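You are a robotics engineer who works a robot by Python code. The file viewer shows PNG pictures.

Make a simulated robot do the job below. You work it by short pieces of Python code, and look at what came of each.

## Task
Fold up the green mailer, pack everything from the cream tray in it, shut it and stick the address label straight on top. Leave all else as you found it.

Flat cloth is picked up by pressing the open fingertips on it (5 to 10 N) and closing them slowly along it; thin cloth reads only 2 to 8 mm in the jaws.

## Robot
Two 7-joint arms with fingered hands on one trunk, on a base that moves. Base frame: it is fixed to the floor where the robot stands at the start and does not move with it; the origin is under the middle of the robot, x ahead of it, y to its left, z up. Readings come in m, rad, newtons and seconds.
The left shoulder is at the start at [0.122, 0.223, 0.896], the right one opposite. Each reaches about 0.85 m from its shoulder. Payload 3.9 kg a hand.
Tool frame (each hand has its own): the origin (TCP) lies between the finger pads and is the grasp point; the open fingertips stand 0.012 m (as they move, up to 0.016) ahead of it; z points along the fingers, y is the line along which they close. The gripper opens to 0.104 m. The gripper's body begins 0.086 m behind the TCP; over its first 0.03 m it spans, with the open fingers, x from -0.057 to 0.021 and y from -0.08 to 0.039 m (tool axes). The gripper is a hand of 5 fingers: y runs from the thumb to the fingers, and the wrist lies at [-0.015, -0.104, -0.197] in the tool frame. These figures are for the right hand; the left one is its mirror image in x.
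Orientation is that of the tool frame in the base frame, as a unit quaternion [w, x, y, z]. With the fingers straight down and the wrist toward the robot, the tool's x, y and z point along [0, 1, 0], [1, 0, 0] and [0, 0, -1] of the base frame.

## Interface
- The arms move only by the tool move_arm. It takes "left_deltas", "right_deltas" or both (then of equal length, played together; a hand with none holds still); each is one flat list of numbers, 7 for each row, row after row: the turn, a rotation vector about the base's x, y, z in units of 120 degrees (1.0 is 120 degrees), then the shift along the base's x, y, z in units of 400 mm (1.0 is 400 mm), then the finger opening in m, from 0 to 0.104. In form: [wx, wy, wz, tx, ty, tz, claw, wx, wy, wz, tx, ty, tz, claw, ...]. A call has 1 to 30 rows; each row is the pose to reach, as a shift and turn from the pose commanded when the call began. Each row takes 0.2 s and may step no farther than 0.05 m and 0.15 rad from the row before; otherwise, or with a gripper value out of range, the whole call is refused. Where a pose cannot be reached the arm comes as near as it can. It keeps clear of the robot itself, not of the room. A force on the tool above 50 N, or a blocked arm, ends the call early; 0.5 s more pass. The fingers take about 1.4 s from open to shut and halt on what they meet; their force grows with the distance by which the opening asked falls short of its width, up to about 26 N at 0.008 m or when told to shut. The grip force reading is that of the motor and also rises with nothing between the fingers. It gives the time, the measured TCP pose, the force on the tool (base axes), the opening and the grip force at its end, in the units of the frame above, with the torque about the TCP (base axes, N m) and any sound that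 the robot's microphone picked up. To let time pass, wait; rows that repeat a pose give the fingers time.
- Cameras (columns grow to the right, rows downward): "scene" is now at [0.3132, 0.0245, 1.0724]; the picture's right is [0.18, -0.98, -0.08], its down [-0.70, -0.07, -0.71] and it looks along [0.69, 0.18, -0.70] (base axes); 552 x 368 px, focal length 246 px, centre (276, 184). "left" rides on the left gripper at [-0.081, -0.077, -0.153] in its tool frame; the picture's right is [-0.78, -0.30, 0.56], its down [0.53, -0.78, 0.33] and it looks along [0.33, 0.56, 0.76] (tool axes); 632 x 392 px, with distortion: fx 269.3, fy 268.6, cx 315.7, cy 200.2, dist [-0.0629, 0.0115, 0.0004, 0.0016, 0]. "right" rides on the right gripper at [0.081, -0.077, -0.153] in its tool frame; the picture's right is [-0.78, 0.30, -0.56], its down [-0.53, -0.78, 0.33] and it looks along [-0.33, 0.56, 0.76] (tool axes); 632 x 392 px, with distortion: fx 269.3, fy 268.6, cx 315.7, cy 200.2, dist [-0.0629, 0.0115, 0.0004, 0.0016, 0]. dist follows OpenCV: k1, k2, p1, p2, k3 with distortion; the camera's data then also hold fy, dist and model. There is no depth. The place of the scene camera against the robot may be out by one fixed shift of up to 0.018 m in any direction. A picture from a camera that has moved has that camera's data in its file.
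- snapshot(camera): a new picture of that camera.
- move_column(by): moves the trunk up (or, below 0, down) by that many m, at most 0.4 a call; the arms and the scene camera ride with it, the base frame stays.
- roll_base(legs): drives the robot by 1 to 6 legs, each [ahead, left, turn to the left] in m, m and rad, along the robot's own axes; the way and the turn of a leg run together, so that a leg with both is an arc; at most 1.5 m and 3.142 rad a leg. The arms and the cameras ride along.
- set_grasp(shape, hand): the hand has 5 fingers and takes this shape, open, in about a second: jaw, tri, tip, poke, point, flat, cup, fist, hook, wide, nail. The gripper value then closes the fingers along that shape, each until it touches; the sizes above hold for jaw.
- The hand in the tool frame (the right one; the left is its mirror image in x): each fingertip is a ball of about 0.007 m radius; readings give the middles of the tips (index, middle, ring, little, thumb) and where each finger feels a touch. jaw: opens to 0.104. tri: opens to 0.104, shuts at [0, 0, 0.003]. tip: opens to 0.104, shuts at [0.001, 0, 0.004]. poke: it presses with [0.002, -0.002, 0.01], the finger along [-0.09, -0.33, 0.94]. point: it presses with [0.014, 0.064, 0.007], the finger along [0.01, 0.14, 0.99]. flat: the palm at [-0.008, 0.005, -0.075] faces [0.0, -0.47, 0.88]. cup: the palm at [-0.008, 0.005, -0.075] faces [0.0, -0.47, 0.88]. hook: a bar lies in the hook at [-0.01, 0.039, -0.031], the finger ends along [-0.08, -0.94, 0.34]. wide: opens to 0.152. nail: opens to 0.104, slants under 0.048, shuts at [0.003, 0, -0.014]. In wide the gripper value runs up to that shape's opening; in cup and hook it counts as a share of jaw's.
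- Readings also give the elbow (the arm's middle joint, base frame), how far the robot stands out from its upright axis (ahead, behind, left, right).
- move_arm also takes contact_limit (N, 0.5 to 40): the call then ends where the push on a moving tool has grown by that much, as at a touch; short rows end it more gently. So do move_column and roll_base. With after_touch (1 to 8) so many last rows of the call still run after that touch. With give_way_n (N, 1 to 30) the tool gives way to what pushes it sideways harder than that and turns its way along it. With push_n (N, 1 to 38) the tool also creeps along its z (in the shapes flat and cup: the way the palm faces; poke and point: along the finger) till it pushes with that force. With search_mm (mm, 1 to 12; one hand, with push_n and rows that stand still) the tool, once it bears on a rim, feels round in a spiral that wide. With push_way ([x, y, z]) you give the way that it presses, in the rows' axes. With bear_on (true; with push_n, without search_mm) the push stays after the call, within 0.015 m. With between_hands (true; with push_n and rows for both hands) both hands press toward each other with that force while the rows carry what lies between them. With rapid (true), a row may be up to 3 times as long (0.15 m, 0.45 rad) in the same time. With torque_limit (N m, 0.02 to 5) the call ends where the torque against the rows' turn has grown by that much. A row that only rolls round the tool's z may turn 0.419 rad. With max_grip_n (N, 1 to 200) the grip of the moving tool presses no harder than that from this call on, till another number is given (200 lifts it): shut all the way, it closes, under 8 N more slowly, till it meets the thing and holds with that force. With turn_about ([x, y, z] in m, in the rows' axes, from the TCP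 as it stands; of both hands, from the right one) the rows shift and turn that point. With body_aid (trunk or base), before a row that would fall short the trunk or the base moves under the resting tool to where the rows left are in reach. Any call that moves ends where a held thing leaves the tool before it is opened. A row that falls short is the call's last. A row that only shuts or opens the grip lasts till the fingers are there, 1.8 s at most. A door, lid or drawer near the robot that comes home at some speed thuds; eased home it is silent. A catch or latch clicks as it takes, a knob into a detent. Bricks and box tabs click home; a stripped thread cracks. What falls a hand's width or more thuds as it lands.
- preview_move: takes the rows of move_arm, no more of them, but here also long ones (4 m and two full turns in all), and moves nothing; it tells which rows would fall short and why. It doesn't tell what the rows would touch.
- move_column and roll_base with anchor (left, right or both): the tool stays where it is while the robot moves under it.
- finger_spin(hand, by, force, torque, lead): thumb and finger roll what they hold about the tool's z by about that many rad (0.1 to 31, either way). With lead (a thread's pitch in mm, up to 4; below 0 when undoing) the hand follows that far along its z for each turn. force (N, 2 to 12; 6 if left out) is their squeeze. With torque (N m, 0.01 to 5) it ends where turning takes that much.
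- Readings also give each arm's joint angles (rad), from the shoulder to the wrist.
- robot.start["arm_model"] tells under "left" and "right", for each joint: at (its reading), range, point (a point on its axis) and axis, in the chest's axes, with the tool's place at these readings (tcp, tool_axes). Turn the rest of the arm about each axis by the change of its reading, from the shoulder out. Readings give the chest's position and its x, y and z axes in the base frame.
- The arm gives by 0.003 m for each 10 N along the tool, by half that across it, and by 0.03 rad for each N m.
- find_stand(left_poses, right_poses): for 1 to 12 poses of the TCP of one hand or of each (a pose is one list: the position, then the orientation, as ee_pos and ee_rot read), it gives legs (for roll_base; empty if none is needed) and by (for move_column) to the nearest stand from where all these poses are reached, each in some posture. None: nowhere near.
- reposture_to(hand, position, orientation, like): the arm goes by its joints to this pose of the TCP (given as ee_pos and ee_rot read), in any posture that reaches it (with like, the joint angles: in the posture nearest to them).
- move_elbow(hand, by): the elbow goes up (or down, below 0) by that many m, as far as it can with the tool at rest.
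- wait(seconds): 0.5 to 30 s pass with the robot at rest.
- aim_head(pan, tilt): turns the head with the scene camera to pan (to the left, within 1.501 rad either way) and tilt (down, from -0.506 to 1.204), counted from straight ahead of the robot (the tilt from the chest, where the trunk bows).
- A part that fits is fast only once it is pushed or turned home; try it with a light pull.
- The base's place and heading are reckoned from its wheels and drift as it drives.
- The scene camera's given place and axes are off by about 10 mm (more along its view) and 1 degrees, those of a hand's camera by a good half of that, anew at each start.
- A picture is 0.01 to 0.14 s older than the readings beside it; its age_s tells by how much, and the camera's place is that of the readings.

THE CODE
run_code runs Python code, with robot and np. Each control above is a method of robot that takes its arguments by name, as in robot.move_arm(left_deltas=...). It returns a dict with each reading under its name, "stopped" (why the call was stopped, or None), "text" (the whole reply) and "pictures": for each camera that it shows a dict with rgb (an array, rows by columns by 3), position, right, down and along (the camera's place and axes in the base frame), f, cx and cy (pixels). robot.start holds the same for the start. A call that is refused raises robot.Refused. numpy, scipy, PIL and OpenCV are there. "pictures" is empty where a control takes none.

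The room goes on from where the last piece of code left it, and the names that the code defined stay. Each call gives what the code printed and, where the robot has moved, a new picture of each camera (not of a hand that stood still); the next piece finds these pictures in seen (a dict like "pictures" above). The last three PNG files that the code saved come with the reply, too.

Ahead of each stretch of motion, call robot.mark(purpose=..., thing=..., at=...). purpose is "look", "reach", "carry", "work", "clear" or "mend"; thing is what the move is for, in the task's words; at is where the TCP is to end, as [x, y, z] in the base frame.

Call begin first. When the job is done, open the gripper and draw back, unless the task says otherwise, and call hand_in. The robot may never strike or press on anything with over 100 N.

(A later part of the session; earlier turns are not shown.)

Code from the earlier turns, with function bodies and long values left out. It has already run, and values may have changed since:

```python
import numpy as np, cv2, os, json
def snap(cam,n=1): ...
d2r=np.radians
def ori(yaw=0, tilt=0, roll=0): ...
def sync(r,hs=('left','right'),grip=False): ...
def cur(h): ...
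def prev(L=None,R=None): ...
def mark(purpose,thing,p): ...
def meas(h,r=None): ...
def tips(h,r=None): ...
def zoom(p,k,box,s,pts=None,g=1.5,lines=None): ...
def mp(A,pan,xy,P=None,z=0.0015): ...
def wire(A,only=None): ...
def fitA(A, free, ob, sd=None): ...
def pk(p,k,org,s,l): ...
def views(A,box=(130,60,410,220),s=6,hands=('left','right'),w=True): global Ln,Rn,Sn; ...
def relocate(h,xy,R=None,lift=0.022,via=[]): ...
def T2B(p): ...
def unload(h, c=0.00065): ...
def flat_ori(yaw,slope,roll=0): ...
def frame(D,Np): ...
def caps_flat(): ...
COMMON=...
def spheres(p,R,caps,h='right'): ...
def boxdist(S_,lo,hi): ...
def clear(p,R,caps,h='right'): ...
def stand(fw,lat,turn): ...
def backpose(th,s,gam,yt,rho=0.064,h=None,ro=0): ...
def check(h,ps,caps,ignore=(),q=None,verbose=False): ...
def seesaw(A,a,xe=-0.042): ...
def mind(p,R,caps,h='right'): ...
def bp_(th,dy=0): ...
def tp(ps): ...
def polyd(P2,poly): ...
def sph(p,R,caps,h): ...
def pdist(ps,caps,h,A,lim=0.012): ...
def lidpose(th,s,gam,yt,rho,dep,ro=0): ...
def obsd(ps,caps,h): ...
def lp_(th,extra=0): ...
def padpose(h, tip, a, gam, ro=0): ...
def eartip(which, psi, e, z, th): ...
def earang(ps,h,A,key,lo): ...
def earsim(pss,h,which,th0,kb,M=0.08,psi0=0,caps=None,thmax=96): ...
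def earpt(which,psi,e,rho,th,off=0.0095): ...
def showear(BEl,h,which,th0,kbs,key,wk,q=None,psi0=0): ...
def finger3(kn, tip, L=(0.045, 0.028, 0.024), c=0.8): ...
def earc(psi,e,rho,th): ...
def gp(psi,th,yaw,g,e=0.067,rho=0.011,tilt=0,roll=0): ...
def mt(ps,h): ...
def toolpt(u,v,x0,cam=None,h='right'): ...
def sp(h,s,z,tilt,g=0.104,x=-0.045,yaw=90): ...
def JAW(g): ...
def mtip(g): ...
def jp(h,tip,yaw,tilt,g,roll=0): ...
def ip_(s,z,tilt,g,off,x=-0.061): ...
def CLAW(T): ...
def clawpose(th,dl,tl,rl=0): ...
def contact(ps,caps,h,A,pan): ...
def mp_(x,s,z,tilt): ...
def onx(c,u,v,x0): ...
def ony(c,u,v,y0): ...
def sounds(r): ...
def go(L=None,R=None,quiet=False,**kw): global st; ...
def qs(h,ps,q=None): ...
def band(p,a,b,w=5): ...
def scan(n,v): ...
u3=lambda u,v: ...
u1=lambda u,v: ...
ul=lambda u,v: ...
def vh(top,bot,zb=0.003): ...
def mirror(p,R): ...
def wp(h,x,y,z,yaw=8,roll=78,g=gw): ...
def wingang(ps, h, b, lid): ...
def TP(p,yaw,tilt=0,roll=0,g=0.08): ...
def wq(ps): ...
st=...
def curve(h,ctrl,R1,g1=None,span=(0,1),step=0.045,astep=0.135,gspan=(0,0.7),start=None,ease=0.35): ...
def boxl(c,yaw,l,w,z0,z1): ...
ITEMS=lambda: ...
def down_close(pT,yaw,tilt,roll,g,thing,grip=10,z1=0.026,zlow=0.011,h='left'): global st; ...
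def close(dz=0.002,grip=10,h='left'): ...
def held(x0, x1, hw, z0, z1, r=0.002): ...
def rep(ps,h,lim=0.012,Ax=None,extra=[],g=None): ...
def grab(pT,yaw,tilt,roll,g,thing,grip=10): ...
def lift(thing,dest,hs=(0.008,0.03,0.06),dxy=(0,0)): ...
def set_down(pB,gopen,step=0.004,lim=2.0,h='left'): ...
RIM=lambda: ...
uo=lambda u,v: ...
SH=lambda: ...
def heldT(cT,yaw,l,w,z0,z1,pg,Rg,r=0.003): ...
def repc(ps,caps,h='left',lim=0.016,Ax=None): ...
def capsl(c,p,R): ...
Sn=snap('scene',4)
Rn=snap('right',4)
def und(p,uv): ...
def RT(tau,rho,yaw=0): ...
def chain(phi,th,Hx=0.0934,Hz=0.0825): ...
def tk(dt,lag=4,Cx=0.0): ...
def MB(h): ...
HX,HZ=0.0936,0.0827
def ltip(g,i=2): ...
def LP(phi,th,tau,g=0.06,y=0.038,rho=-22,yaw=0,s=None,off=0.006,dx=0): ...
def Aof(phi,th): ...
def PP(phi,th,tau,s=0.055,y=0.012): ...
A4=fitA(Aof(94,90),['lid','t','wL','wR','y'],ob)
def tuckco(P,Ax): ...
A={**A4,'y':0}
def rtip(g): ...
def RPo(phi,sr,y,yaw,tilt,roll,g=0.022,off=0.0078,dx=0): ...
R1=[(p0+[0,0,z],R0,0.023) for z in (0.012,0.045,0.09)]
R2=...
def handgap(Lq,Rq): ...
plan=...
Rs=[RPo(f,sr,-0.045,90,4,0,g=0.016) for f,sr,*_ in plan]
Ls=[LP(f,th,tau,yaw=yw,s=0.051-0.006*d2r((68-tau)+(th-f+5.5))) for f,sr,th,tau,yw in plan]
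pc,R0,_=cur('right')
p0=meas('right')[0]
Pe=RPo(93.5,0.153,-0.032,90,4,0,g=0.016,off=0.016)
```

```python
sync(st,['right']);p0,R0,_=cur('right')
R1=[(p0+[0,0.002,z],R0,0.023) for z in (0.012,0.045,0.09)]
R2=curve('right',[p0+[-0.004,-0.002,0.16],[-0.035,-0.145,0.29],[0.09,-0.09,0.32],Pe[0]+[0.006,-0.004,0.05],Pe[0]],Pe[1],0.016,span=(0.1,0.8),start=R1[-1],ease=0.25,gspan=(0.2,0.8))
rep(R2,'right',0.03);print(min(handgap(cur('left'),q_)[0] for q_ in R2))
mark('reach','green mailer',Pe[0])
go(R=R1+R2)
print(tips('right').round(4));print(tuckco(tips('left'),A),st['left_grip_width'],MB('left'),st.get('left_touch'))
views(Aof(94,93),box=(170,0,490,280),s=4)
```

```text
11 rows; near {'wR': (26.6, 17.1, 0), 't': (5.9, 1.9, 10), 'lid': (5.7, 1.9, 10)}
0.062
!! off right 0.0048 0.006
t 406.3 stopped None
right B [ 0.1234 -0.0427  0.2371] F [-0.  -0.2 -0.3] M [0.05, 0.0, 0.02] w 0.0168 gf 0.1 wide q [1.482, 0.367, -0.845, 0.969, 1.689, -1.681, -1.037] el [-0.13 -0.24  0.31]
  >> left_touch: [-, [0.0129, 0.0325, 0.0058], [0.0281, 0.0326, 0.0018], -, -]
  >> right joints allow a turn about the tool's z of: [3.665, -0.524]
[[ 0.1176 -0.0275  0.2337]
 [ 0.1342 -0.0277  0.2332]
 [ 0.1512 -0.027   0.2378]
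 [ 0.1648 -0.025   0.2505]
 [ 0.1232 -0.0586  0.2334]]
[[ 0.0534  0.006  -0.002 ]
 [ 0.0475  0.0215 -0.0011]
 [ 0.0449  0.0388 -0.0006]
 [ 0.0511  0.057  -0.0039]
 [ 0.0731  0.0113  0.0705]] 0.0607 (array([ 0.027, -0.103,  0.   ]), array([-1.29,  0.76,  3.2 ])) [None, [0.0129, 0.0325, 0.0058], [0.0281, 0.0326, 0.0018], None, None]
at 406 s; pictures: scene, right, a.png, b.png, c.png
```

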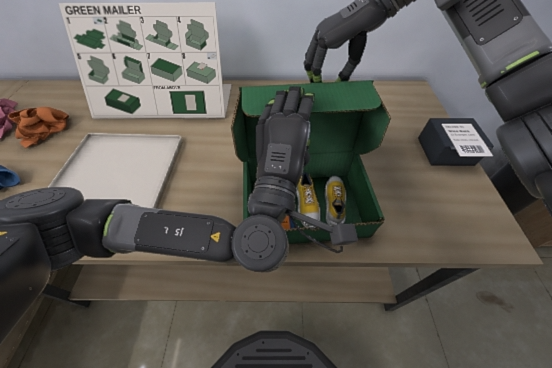

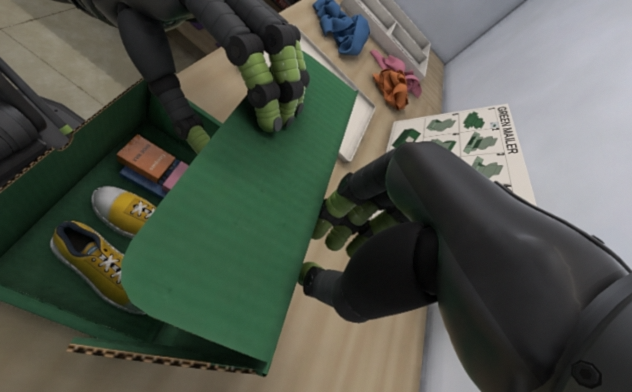

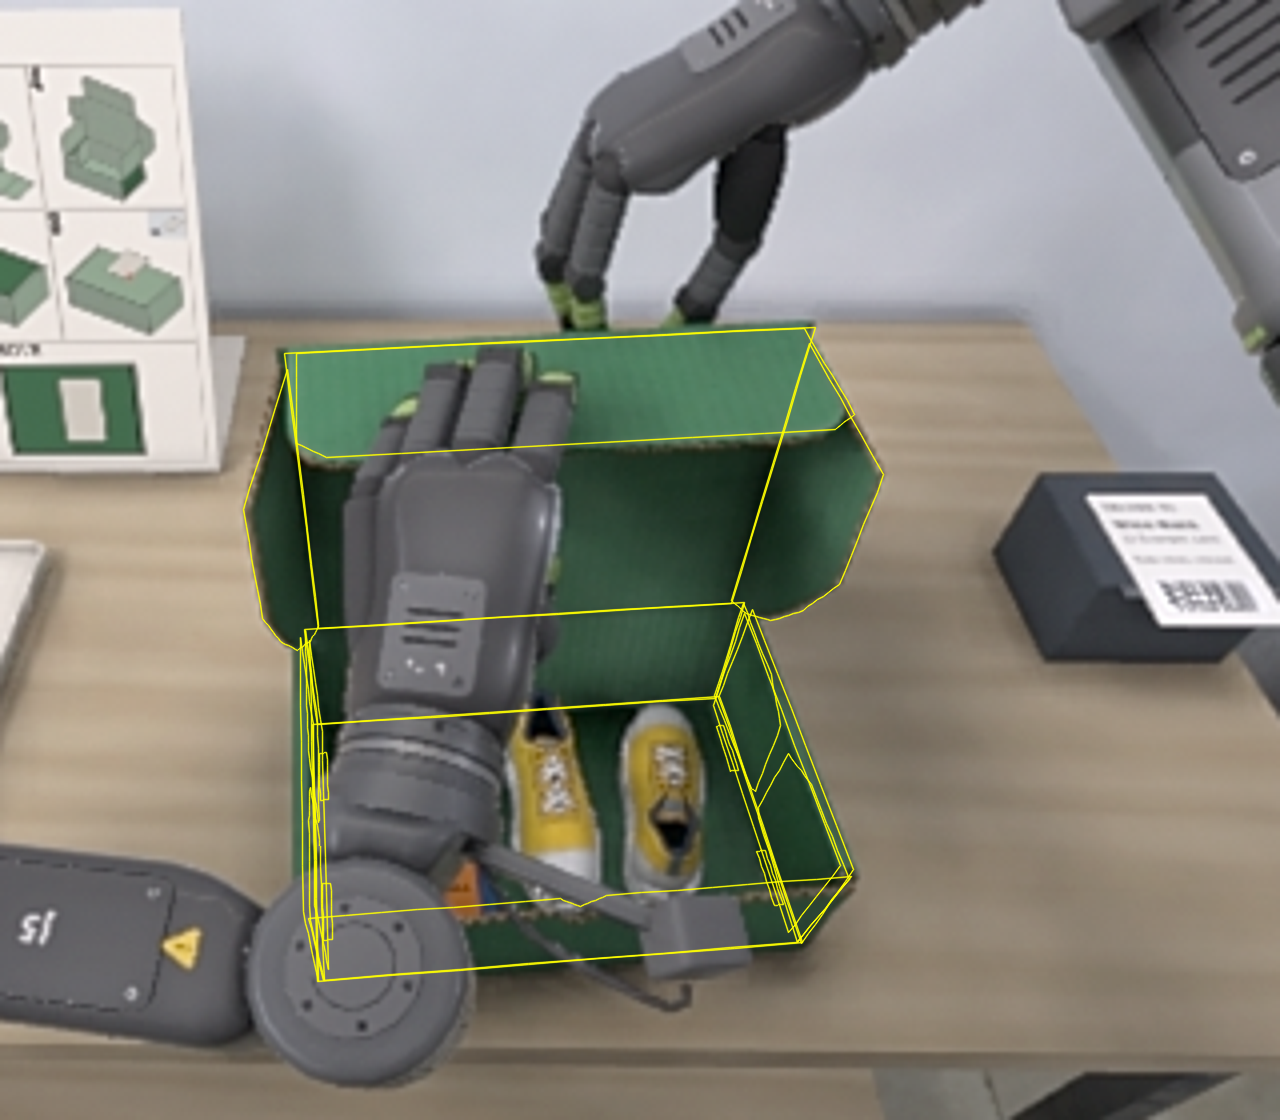

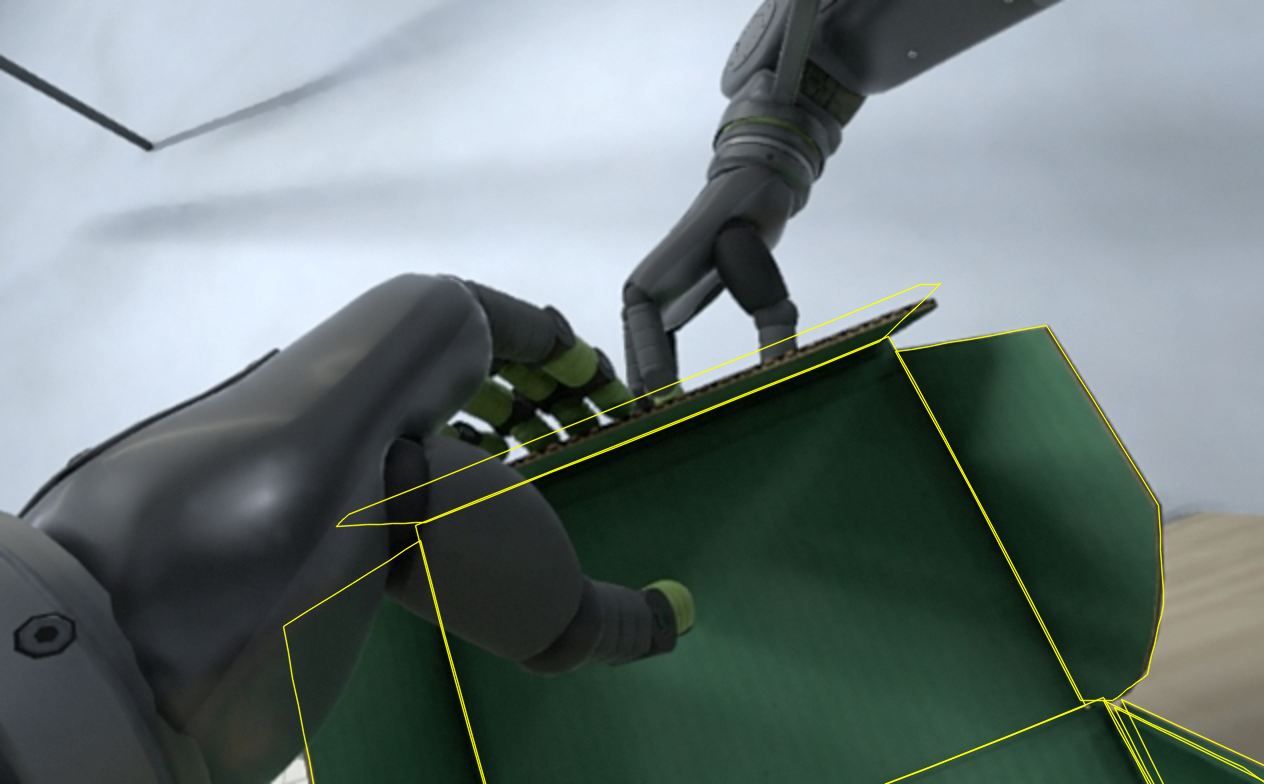

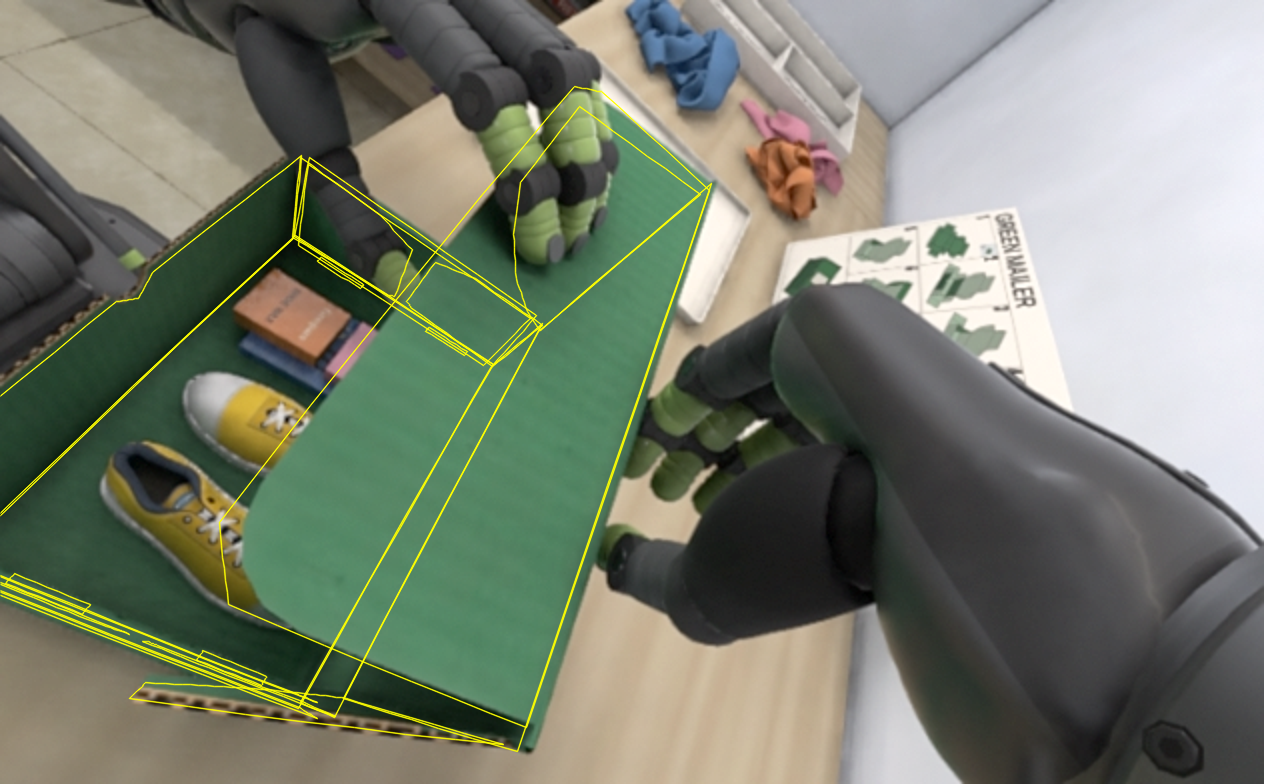

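```python
sync(st)
tr=tips('left')[2];C,t,n=chain(94.5,98,HX,HZ);s_now=(tr-C)@t;off_now=(tr-C)@n;print(s_now,off_now,tr)
pl_,Rl_,_=cur('left');print(LP(94.5,98,68,s=s_now,off=off_now)[0],pl_)
dL=pl_-LP(94.5,98,68,s=s_now,off=off_now)[0]
def LQ(f,th,tau,yw,dx=0):
    p,R,g=LP(f,th,tau,yaw=yw,s=s_now-0.006*d2r((68-tau)+(th-f-3.5)),off=off_now,dx=dx);return p+dL,R,g
plan=[(94.5,0.153,98,68,0),(90,0.152,98,67,0),(85,0.15,98,66,-1),(80,0.144,98,64,-2),(75,0.136,98,62,-3),(70,0.125,98,60,-4),(66,0.115,98,58,-5)]
Rs=[RPo(f,sr,-0.03,90,4,0,g=0.016,off=0.0085 if f>88 else 0.0075) for f,sr,*_ in plan]
Ls=[LQ(f,th,tau,yw) for f,sr,th,tau,yw in plan]
mark('work','green mailer',Rs[-1][0])
go(L=Ls,R=Rs)
print(MB('left'),MB('right'))
views(Aof(66,98),box=(170,0,490,280),s=4)
```

```text
0.046802573618529554 0.008281326354531724 [0.0596 0.0388 0.2566]
[0.0359 0.0125 0.2252] [0.036  0.0131 0.2251]
t 408.2 stopped None
left B [-0.046   0.016   0.1942] F [ 0.4 -1.3  5.1] M [0.2, -0.15, 0.02] w 0.0599 gf 0.0 wide q [1.023, 0.335, -1.662, 2.271, -0.768, -1.58, 1.613] el [-0.14  0.4   0.16]
right B [ 0.0612 -0.0479  0.1947] F [ 2.5 -0.7  1.6] M [0.02, -0.01, -0.03] w 0.0167 gf 0.0 wide q [1.295, 0.555, -0.84, 1.375, 1.737, -1.587, -0.892] el [-0.17 -0.29  0.27]
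  >> left_touch: [-, -, [0.0312, 0.0402, 0.0083], -, -]
  >> right_touch: [[0.0101, 0.0142, 0.0104], -, -, -, -]
  >> left joints allow a turn about the tool's z of: [3.142, -1.222]
  >> right joints allow a turn about the tool's z of: [4.189, -1.92]
(array([ 0.111, -0.224,  0.02 ]), array([ 0.35, -1.3 ,  5.1 ])) (array([ 0.013, -0.018, -0.03 ]), array([ 2.55, -0.72,  1.6 ]))
at 408 s; pictures: scene, right, left, a.png, b.png, c.png
```

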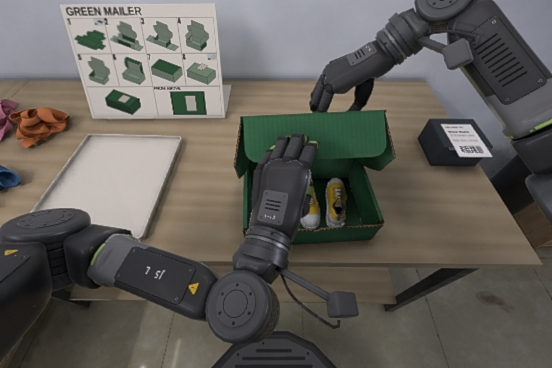

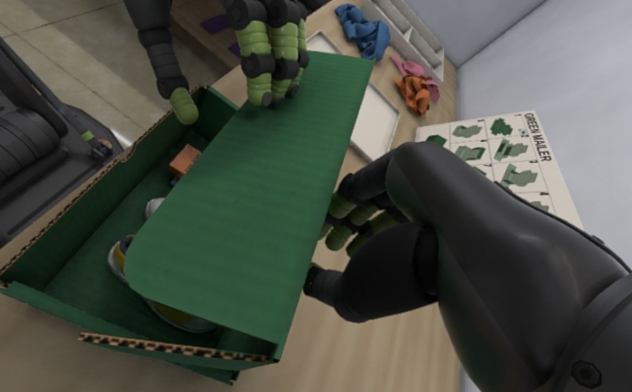

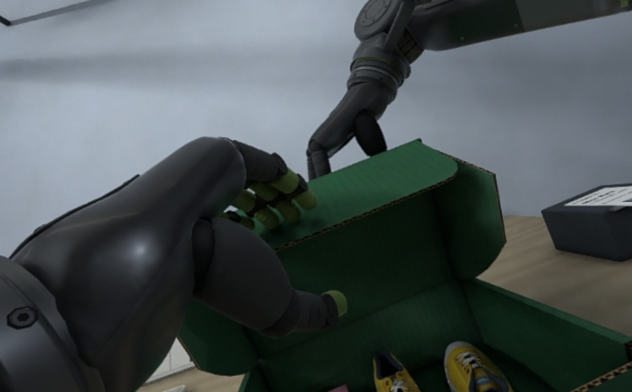

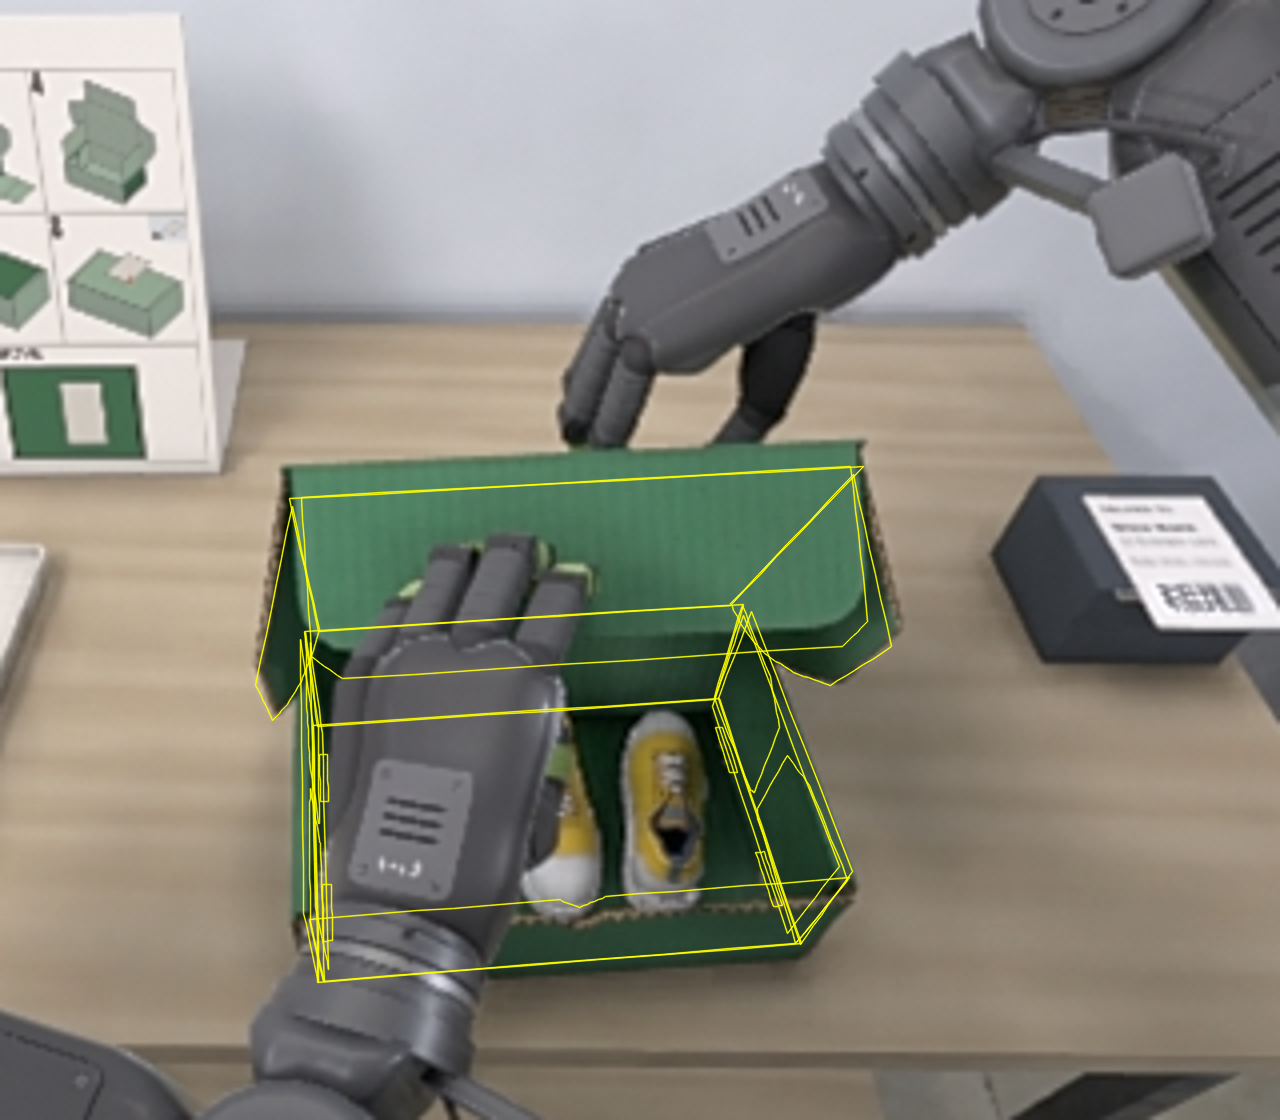

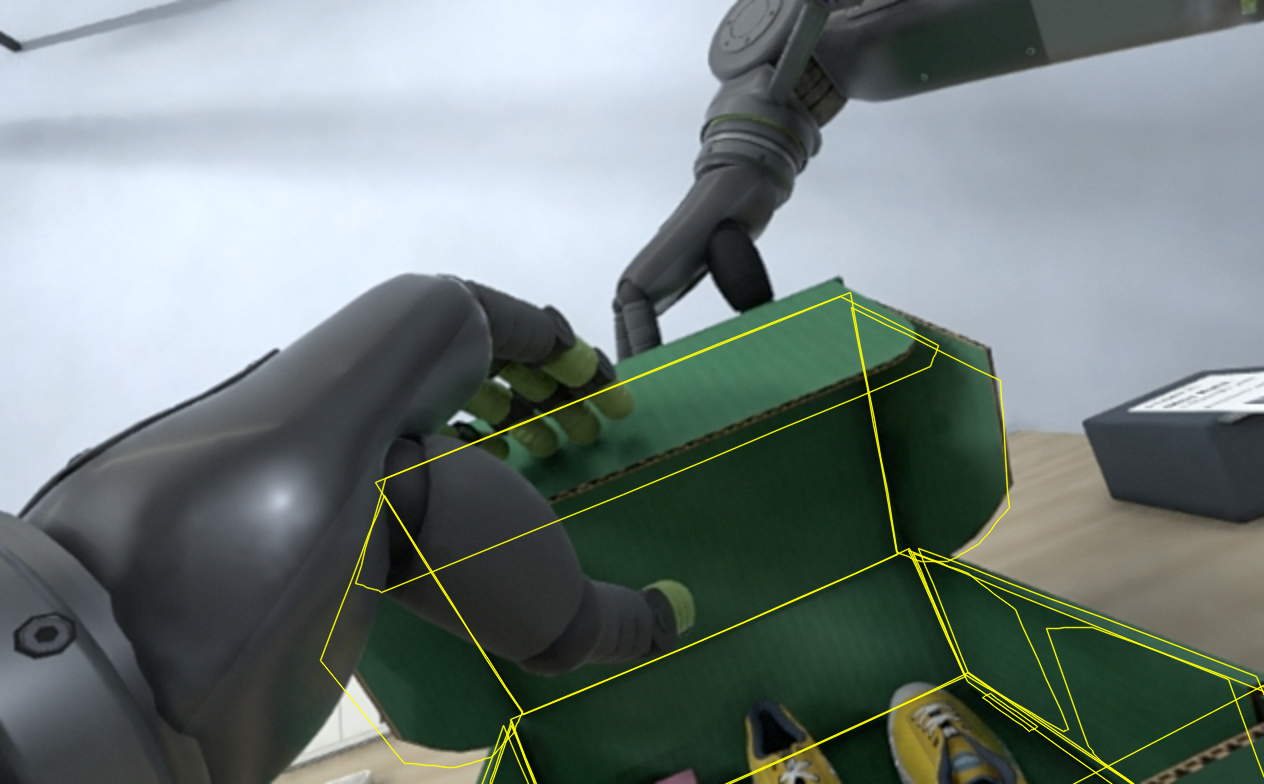

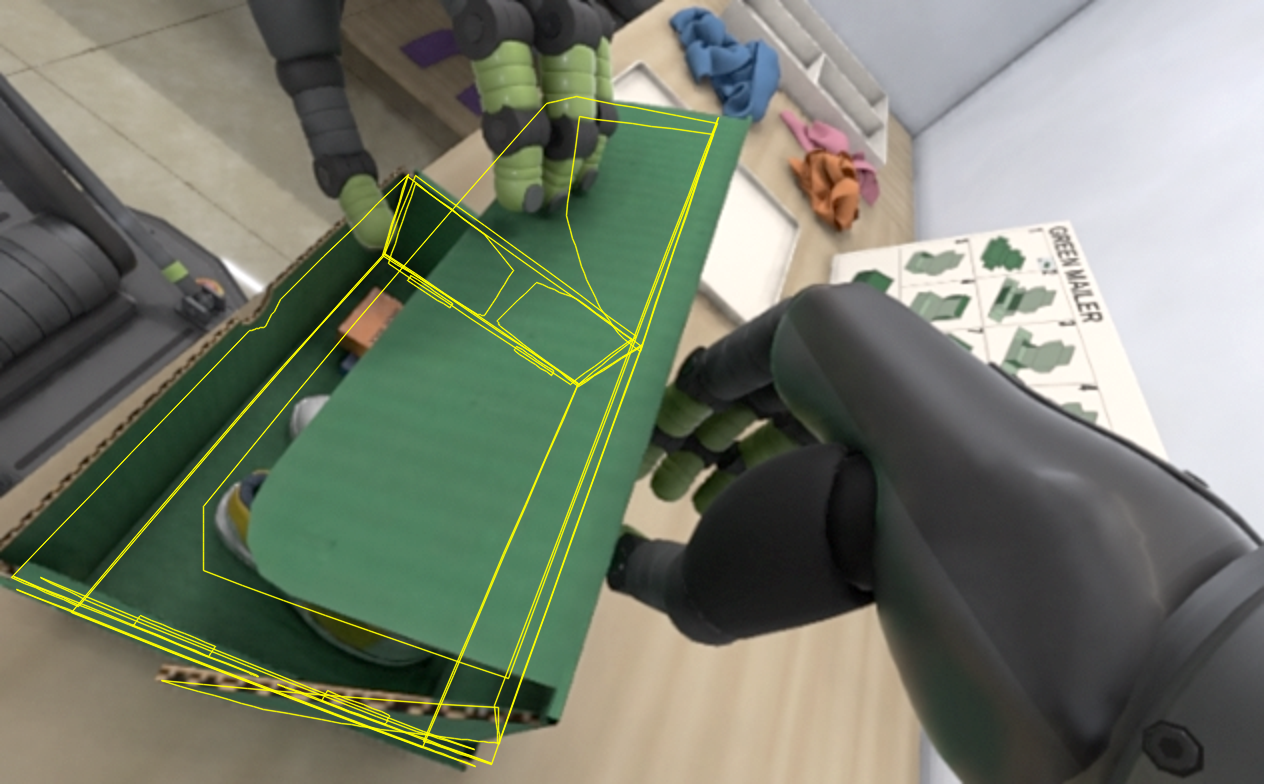

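```python
Ln=snap('left',5)
zoom(Ln,'left',(400,220,560,340),8,None,2.0,None).save('a.png')
zoom(Ln,'left',(170,300,330,392),8,None,2.0,None).save('b.png')
zoom(Sn,'scene',(220,90,420,260),6,None,1.4,None).save('c.png')
```

```text
at 408 s; pictures: a.png, b.png, c.png
```

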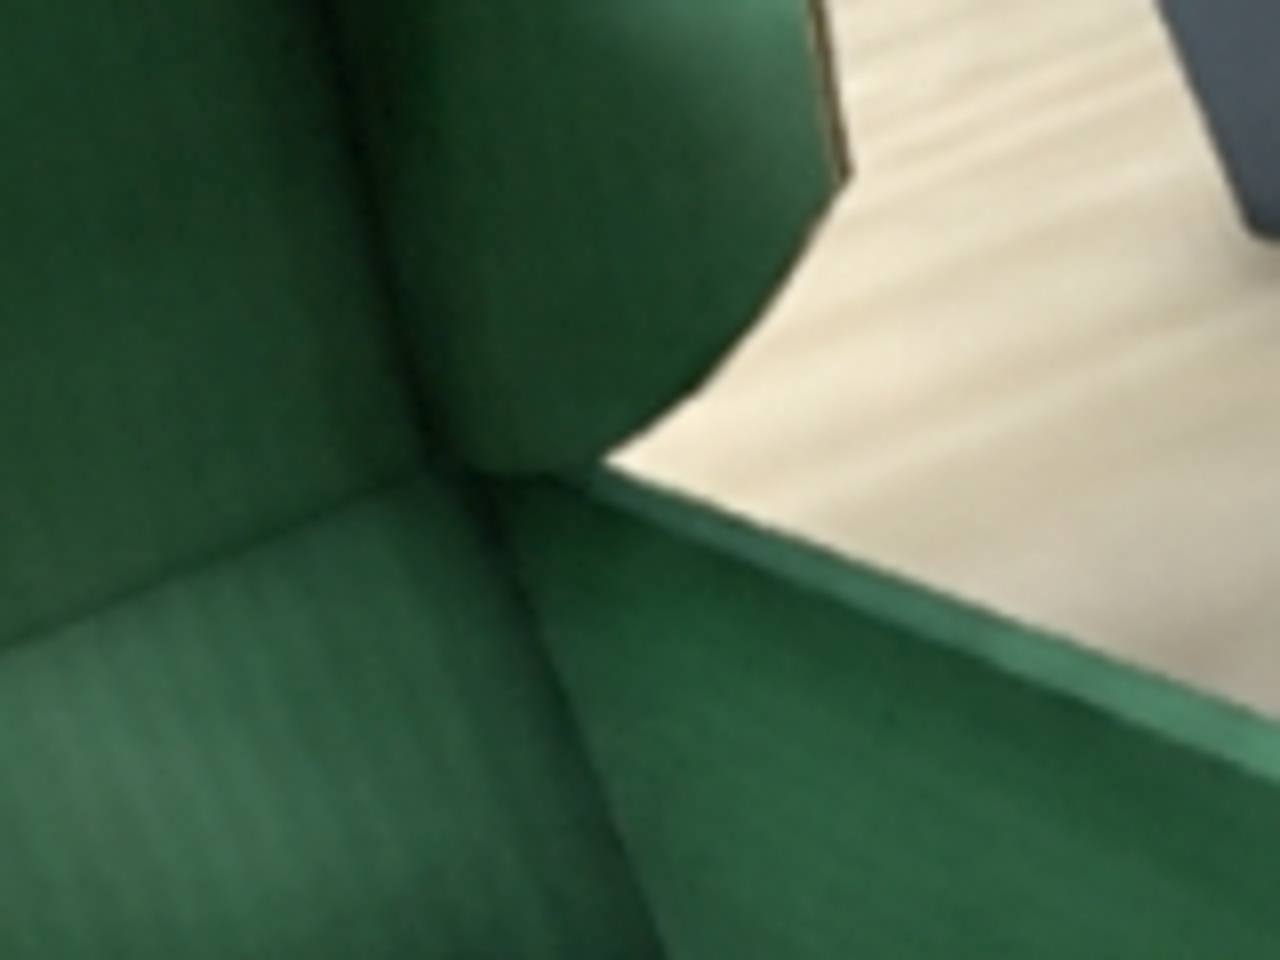

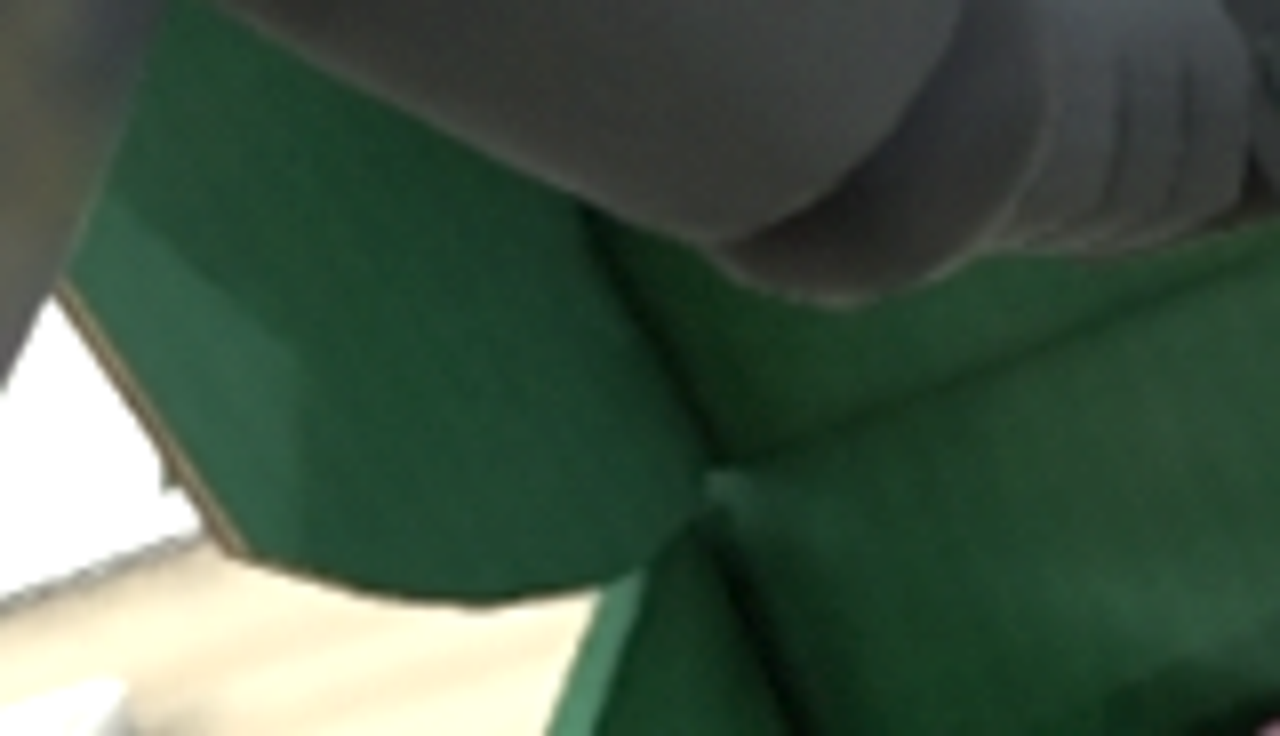

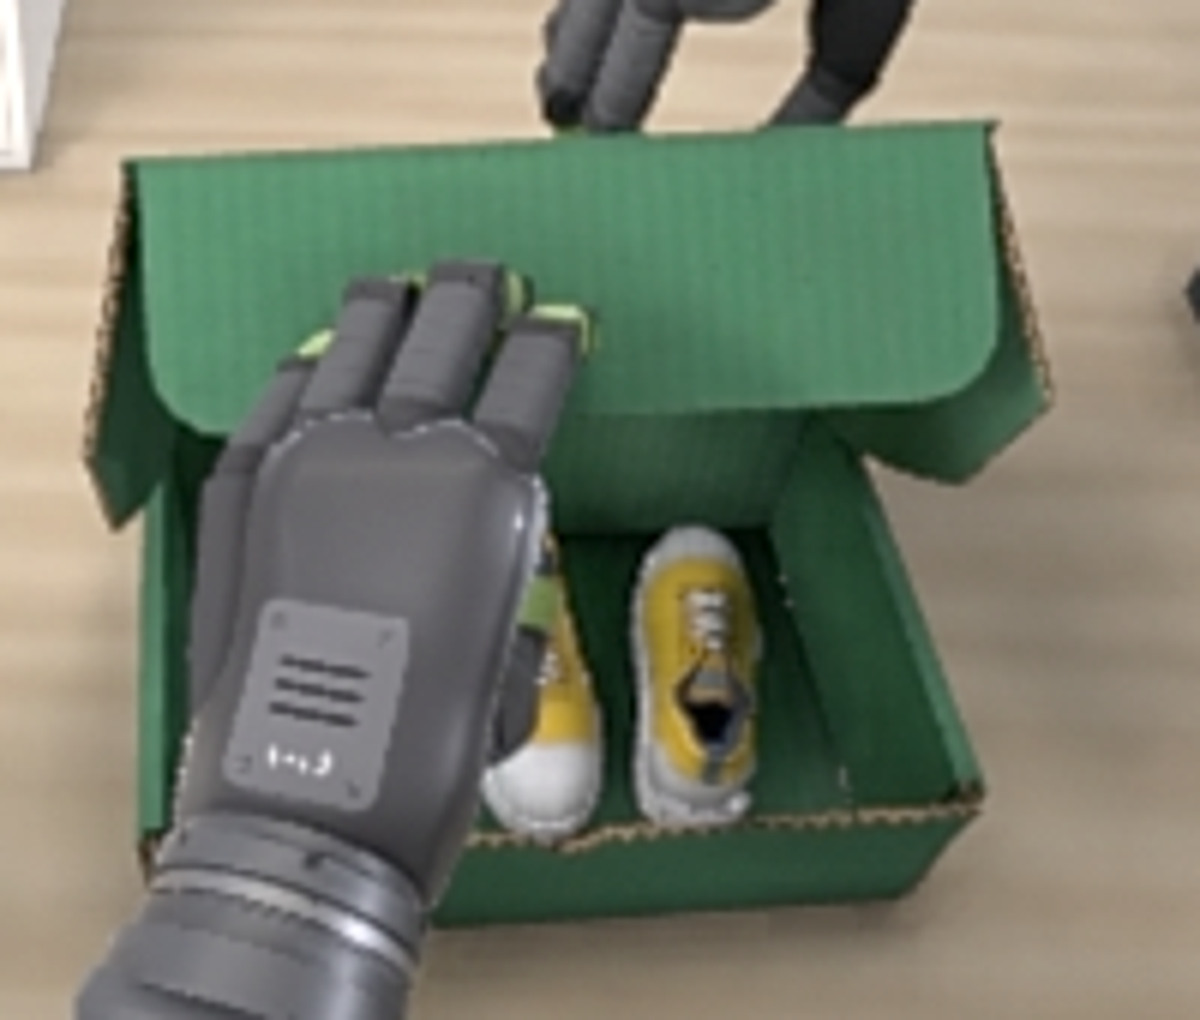

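```python
ob=pk(Sn,'scene',(220,90),6,[(123,160,'lid',(.338,.122)),(998,121,'lid',(.338,-.122)),(1053,403,'wR',(.306,-.1955)),(962,484,'wR',(.243,-.1955)),(85,462,'wL',(.306,.1955)),(117,528,'wL',(.243,.1955)),(600,415,'t',(.415,.1),(.415,-.1)),(880,405,'t',(.415,.1),(.415,-.1)),(903,898,'base',(-.087,-.133)),(450,924,'base',(-.087,-.1),(-.087,.1)),(700,828,'f',(-.1695,.1),(-.1695,-.1)),(940,806,'f',(-.1695,.1),(-.1695,-.1)),(565,851,'f',(-.159,0)),(600,535,'base',(.087,-.1),(.087,.1)),(760,528,'base',(.087,-.1),(.087,.1))])
ob+=pk(Ln,'left',(0,0),2,[(840,278,'lid',(.338,-.122)),(990,348,'wR',(.306,-.1955)),(560,498,'t',(.415,.1),(.415,-.1)),(860,376,'t',(.415,.1),(.415,-.1))])
ob+=pk(Ln,'left',(400,220),8,[(850,175,'wR',(.243,-.1955)),(0,655,'b',(.169,.1),(.169,-.1)),(400,478,'b',(.169,.1),(.169,-.1))])
ob+=pk(Ln,'left',(170,300),8,[(232,552,'wL',(.243,.1955)),(780,460,'b',(.169,.1),(.169,-.1))])
ob+=pk(Rn,'right',(0,0),2,[(557,723,'lid',(.338,-.122)),(750,117,'lid',(.338,.122)),(160,670,'wR',(.306,-.1955)),(400,290,'t',(.415,.1),(.415,-.1)),(300,430,'t',(.415,.1),(.415,-.1)),(50,503,'f',(-.1695,.1),(-.1695,-.1)),(320,250,'f',(-.1695,.1),(-.1695,-.1))])
A5=fitA(Aof(71,98),['x','y','yaw','lid','t','wL','wR','f','b','pitch'],ob);print('phi',180-A5['b']-A5['lid'])
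ln=wire(A5)
zoom(Sn,'scene',(220,90,420,260),6,None,1.4,ln).save('a.png');zoom(Ln,'left',(0,0,632,392),2,None,1.5,ln).save('b.png');zoom(Rn,'right',(0,0,632,392),2,None,1.3,ln).save('c.png')
print(tuckco(tips('left'),A5))
```

```text
{'x': -0.007, 'y': 0.0005, 'yaw': -0.5614, 'lid': 19.1904, 't': 105.2114, 'wL': 76.8285, 'wR': 78.1913, 'f': 88.0711, 'b': 87.2028, 'pitch': -0.7177} res [ 1.2  0.4 -0.2 -0.1 -0.1 -1.1 -0.2 -0.4  0.9 -2.1  0.1  0.3  0.6  1.5  0.3  0.   1.1  1.3  0.3  0.7 -1.4 -0.5 -0.9 -1.2  1.  -3.9 -0.7  2.2  2.4
 -2.5  0.1 -0.2 -0.2 -0.2  1.2  0.  -4.6 -1.2 -2.   0.1 -1.1  1.4  4.5  0.3  0.2 -1.9]
phi 73.6068
[[ 0.0612  0.0061 -0.0138]
 [ 0.0568  0.0211 -0.0082]
 [ 0.0528  0.0387 -0.0057]
 [ 0.0545  0.0568 -0.0113]
 [ 0.1275  0.015   0.0206]]
at 408 s; pictures: a.png, b.png, c.png
```

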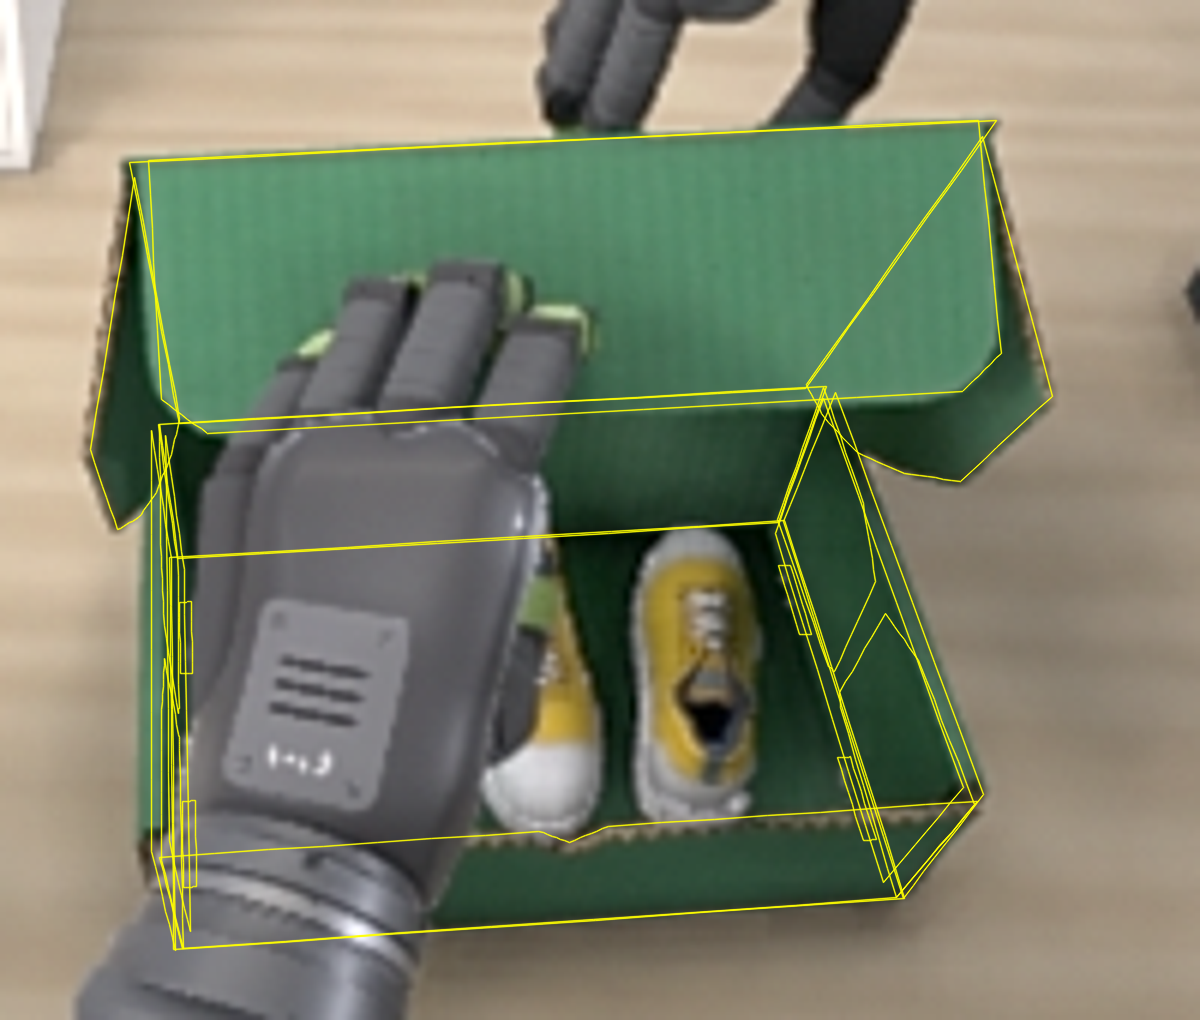

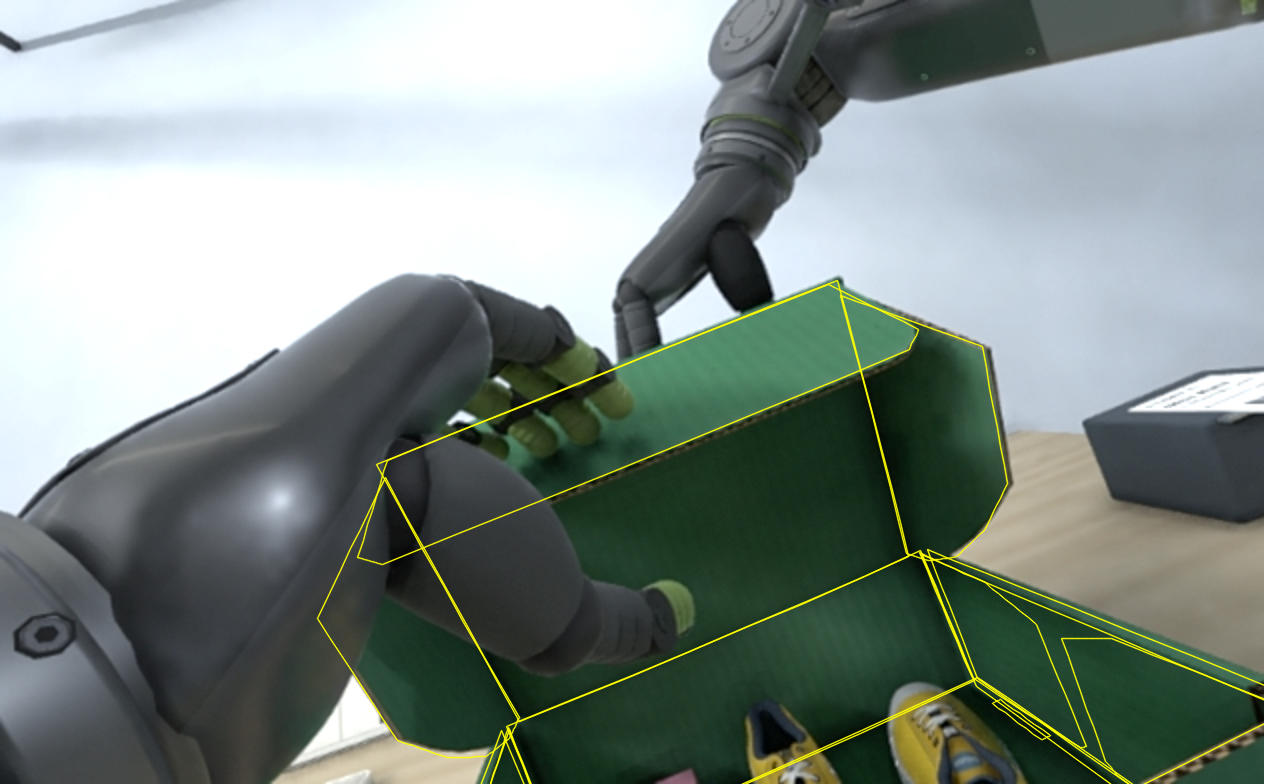

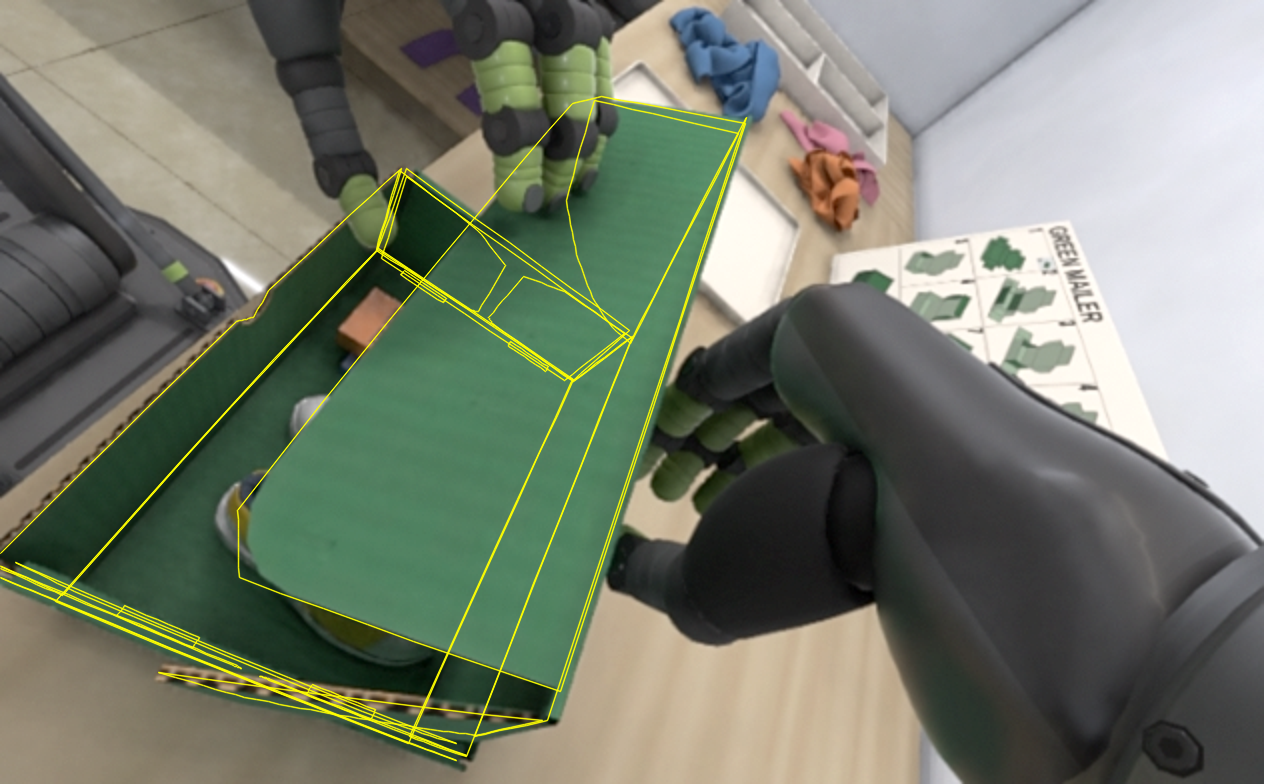

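```python
Rn=snap('right',6)
zoom(Rn,'right',(130,300,300,392),8,None,2.2,None).save('a.png')
ln=wire(A5,['wL','wR','iL','iR','sL','sR'])
zoom(Ln,'left',(430,250,510,310),16,None,2.6,ln).save('b.png')
zoom(Ln,'left',(215,340,295,392),16,None,2.6,ln).save('c.png')
for n_,s_ in (('wL',1),('wR',-1)):
    print(n_,[mp({**A5,'x':0,'y':0,'yaw':0,'pitch':0},n_,(a,s_*b)).round(4) for a,b in [(.171,.122),(.174,.138),(.187,.159),(.212,.179)]])
print(mp({**A5,'x':0,'y':0,'yaw':0,'pitch':0},'iL',(.084,.222)))
```

```text
wL [array([0.0903, 0.1215, 0.0848]), array([0.0745, 0.1252, 0.0833]), array([0.0513, 0.1299, 0.09  ]), array([0.0255, 0.1345, 0.1085])]
wR [array([ 0.0903, -0.1215,  0.0848]), array([ 0.0745, -0.1248,  0.0833]), array([ 0.0511, -0.1291,  0.0899]), array([ 0.0252, -0.1332,  0.1084])]
[0.084  0.127  0.0835]
at 408 s; pictures: a.png, b.png, c.png
```

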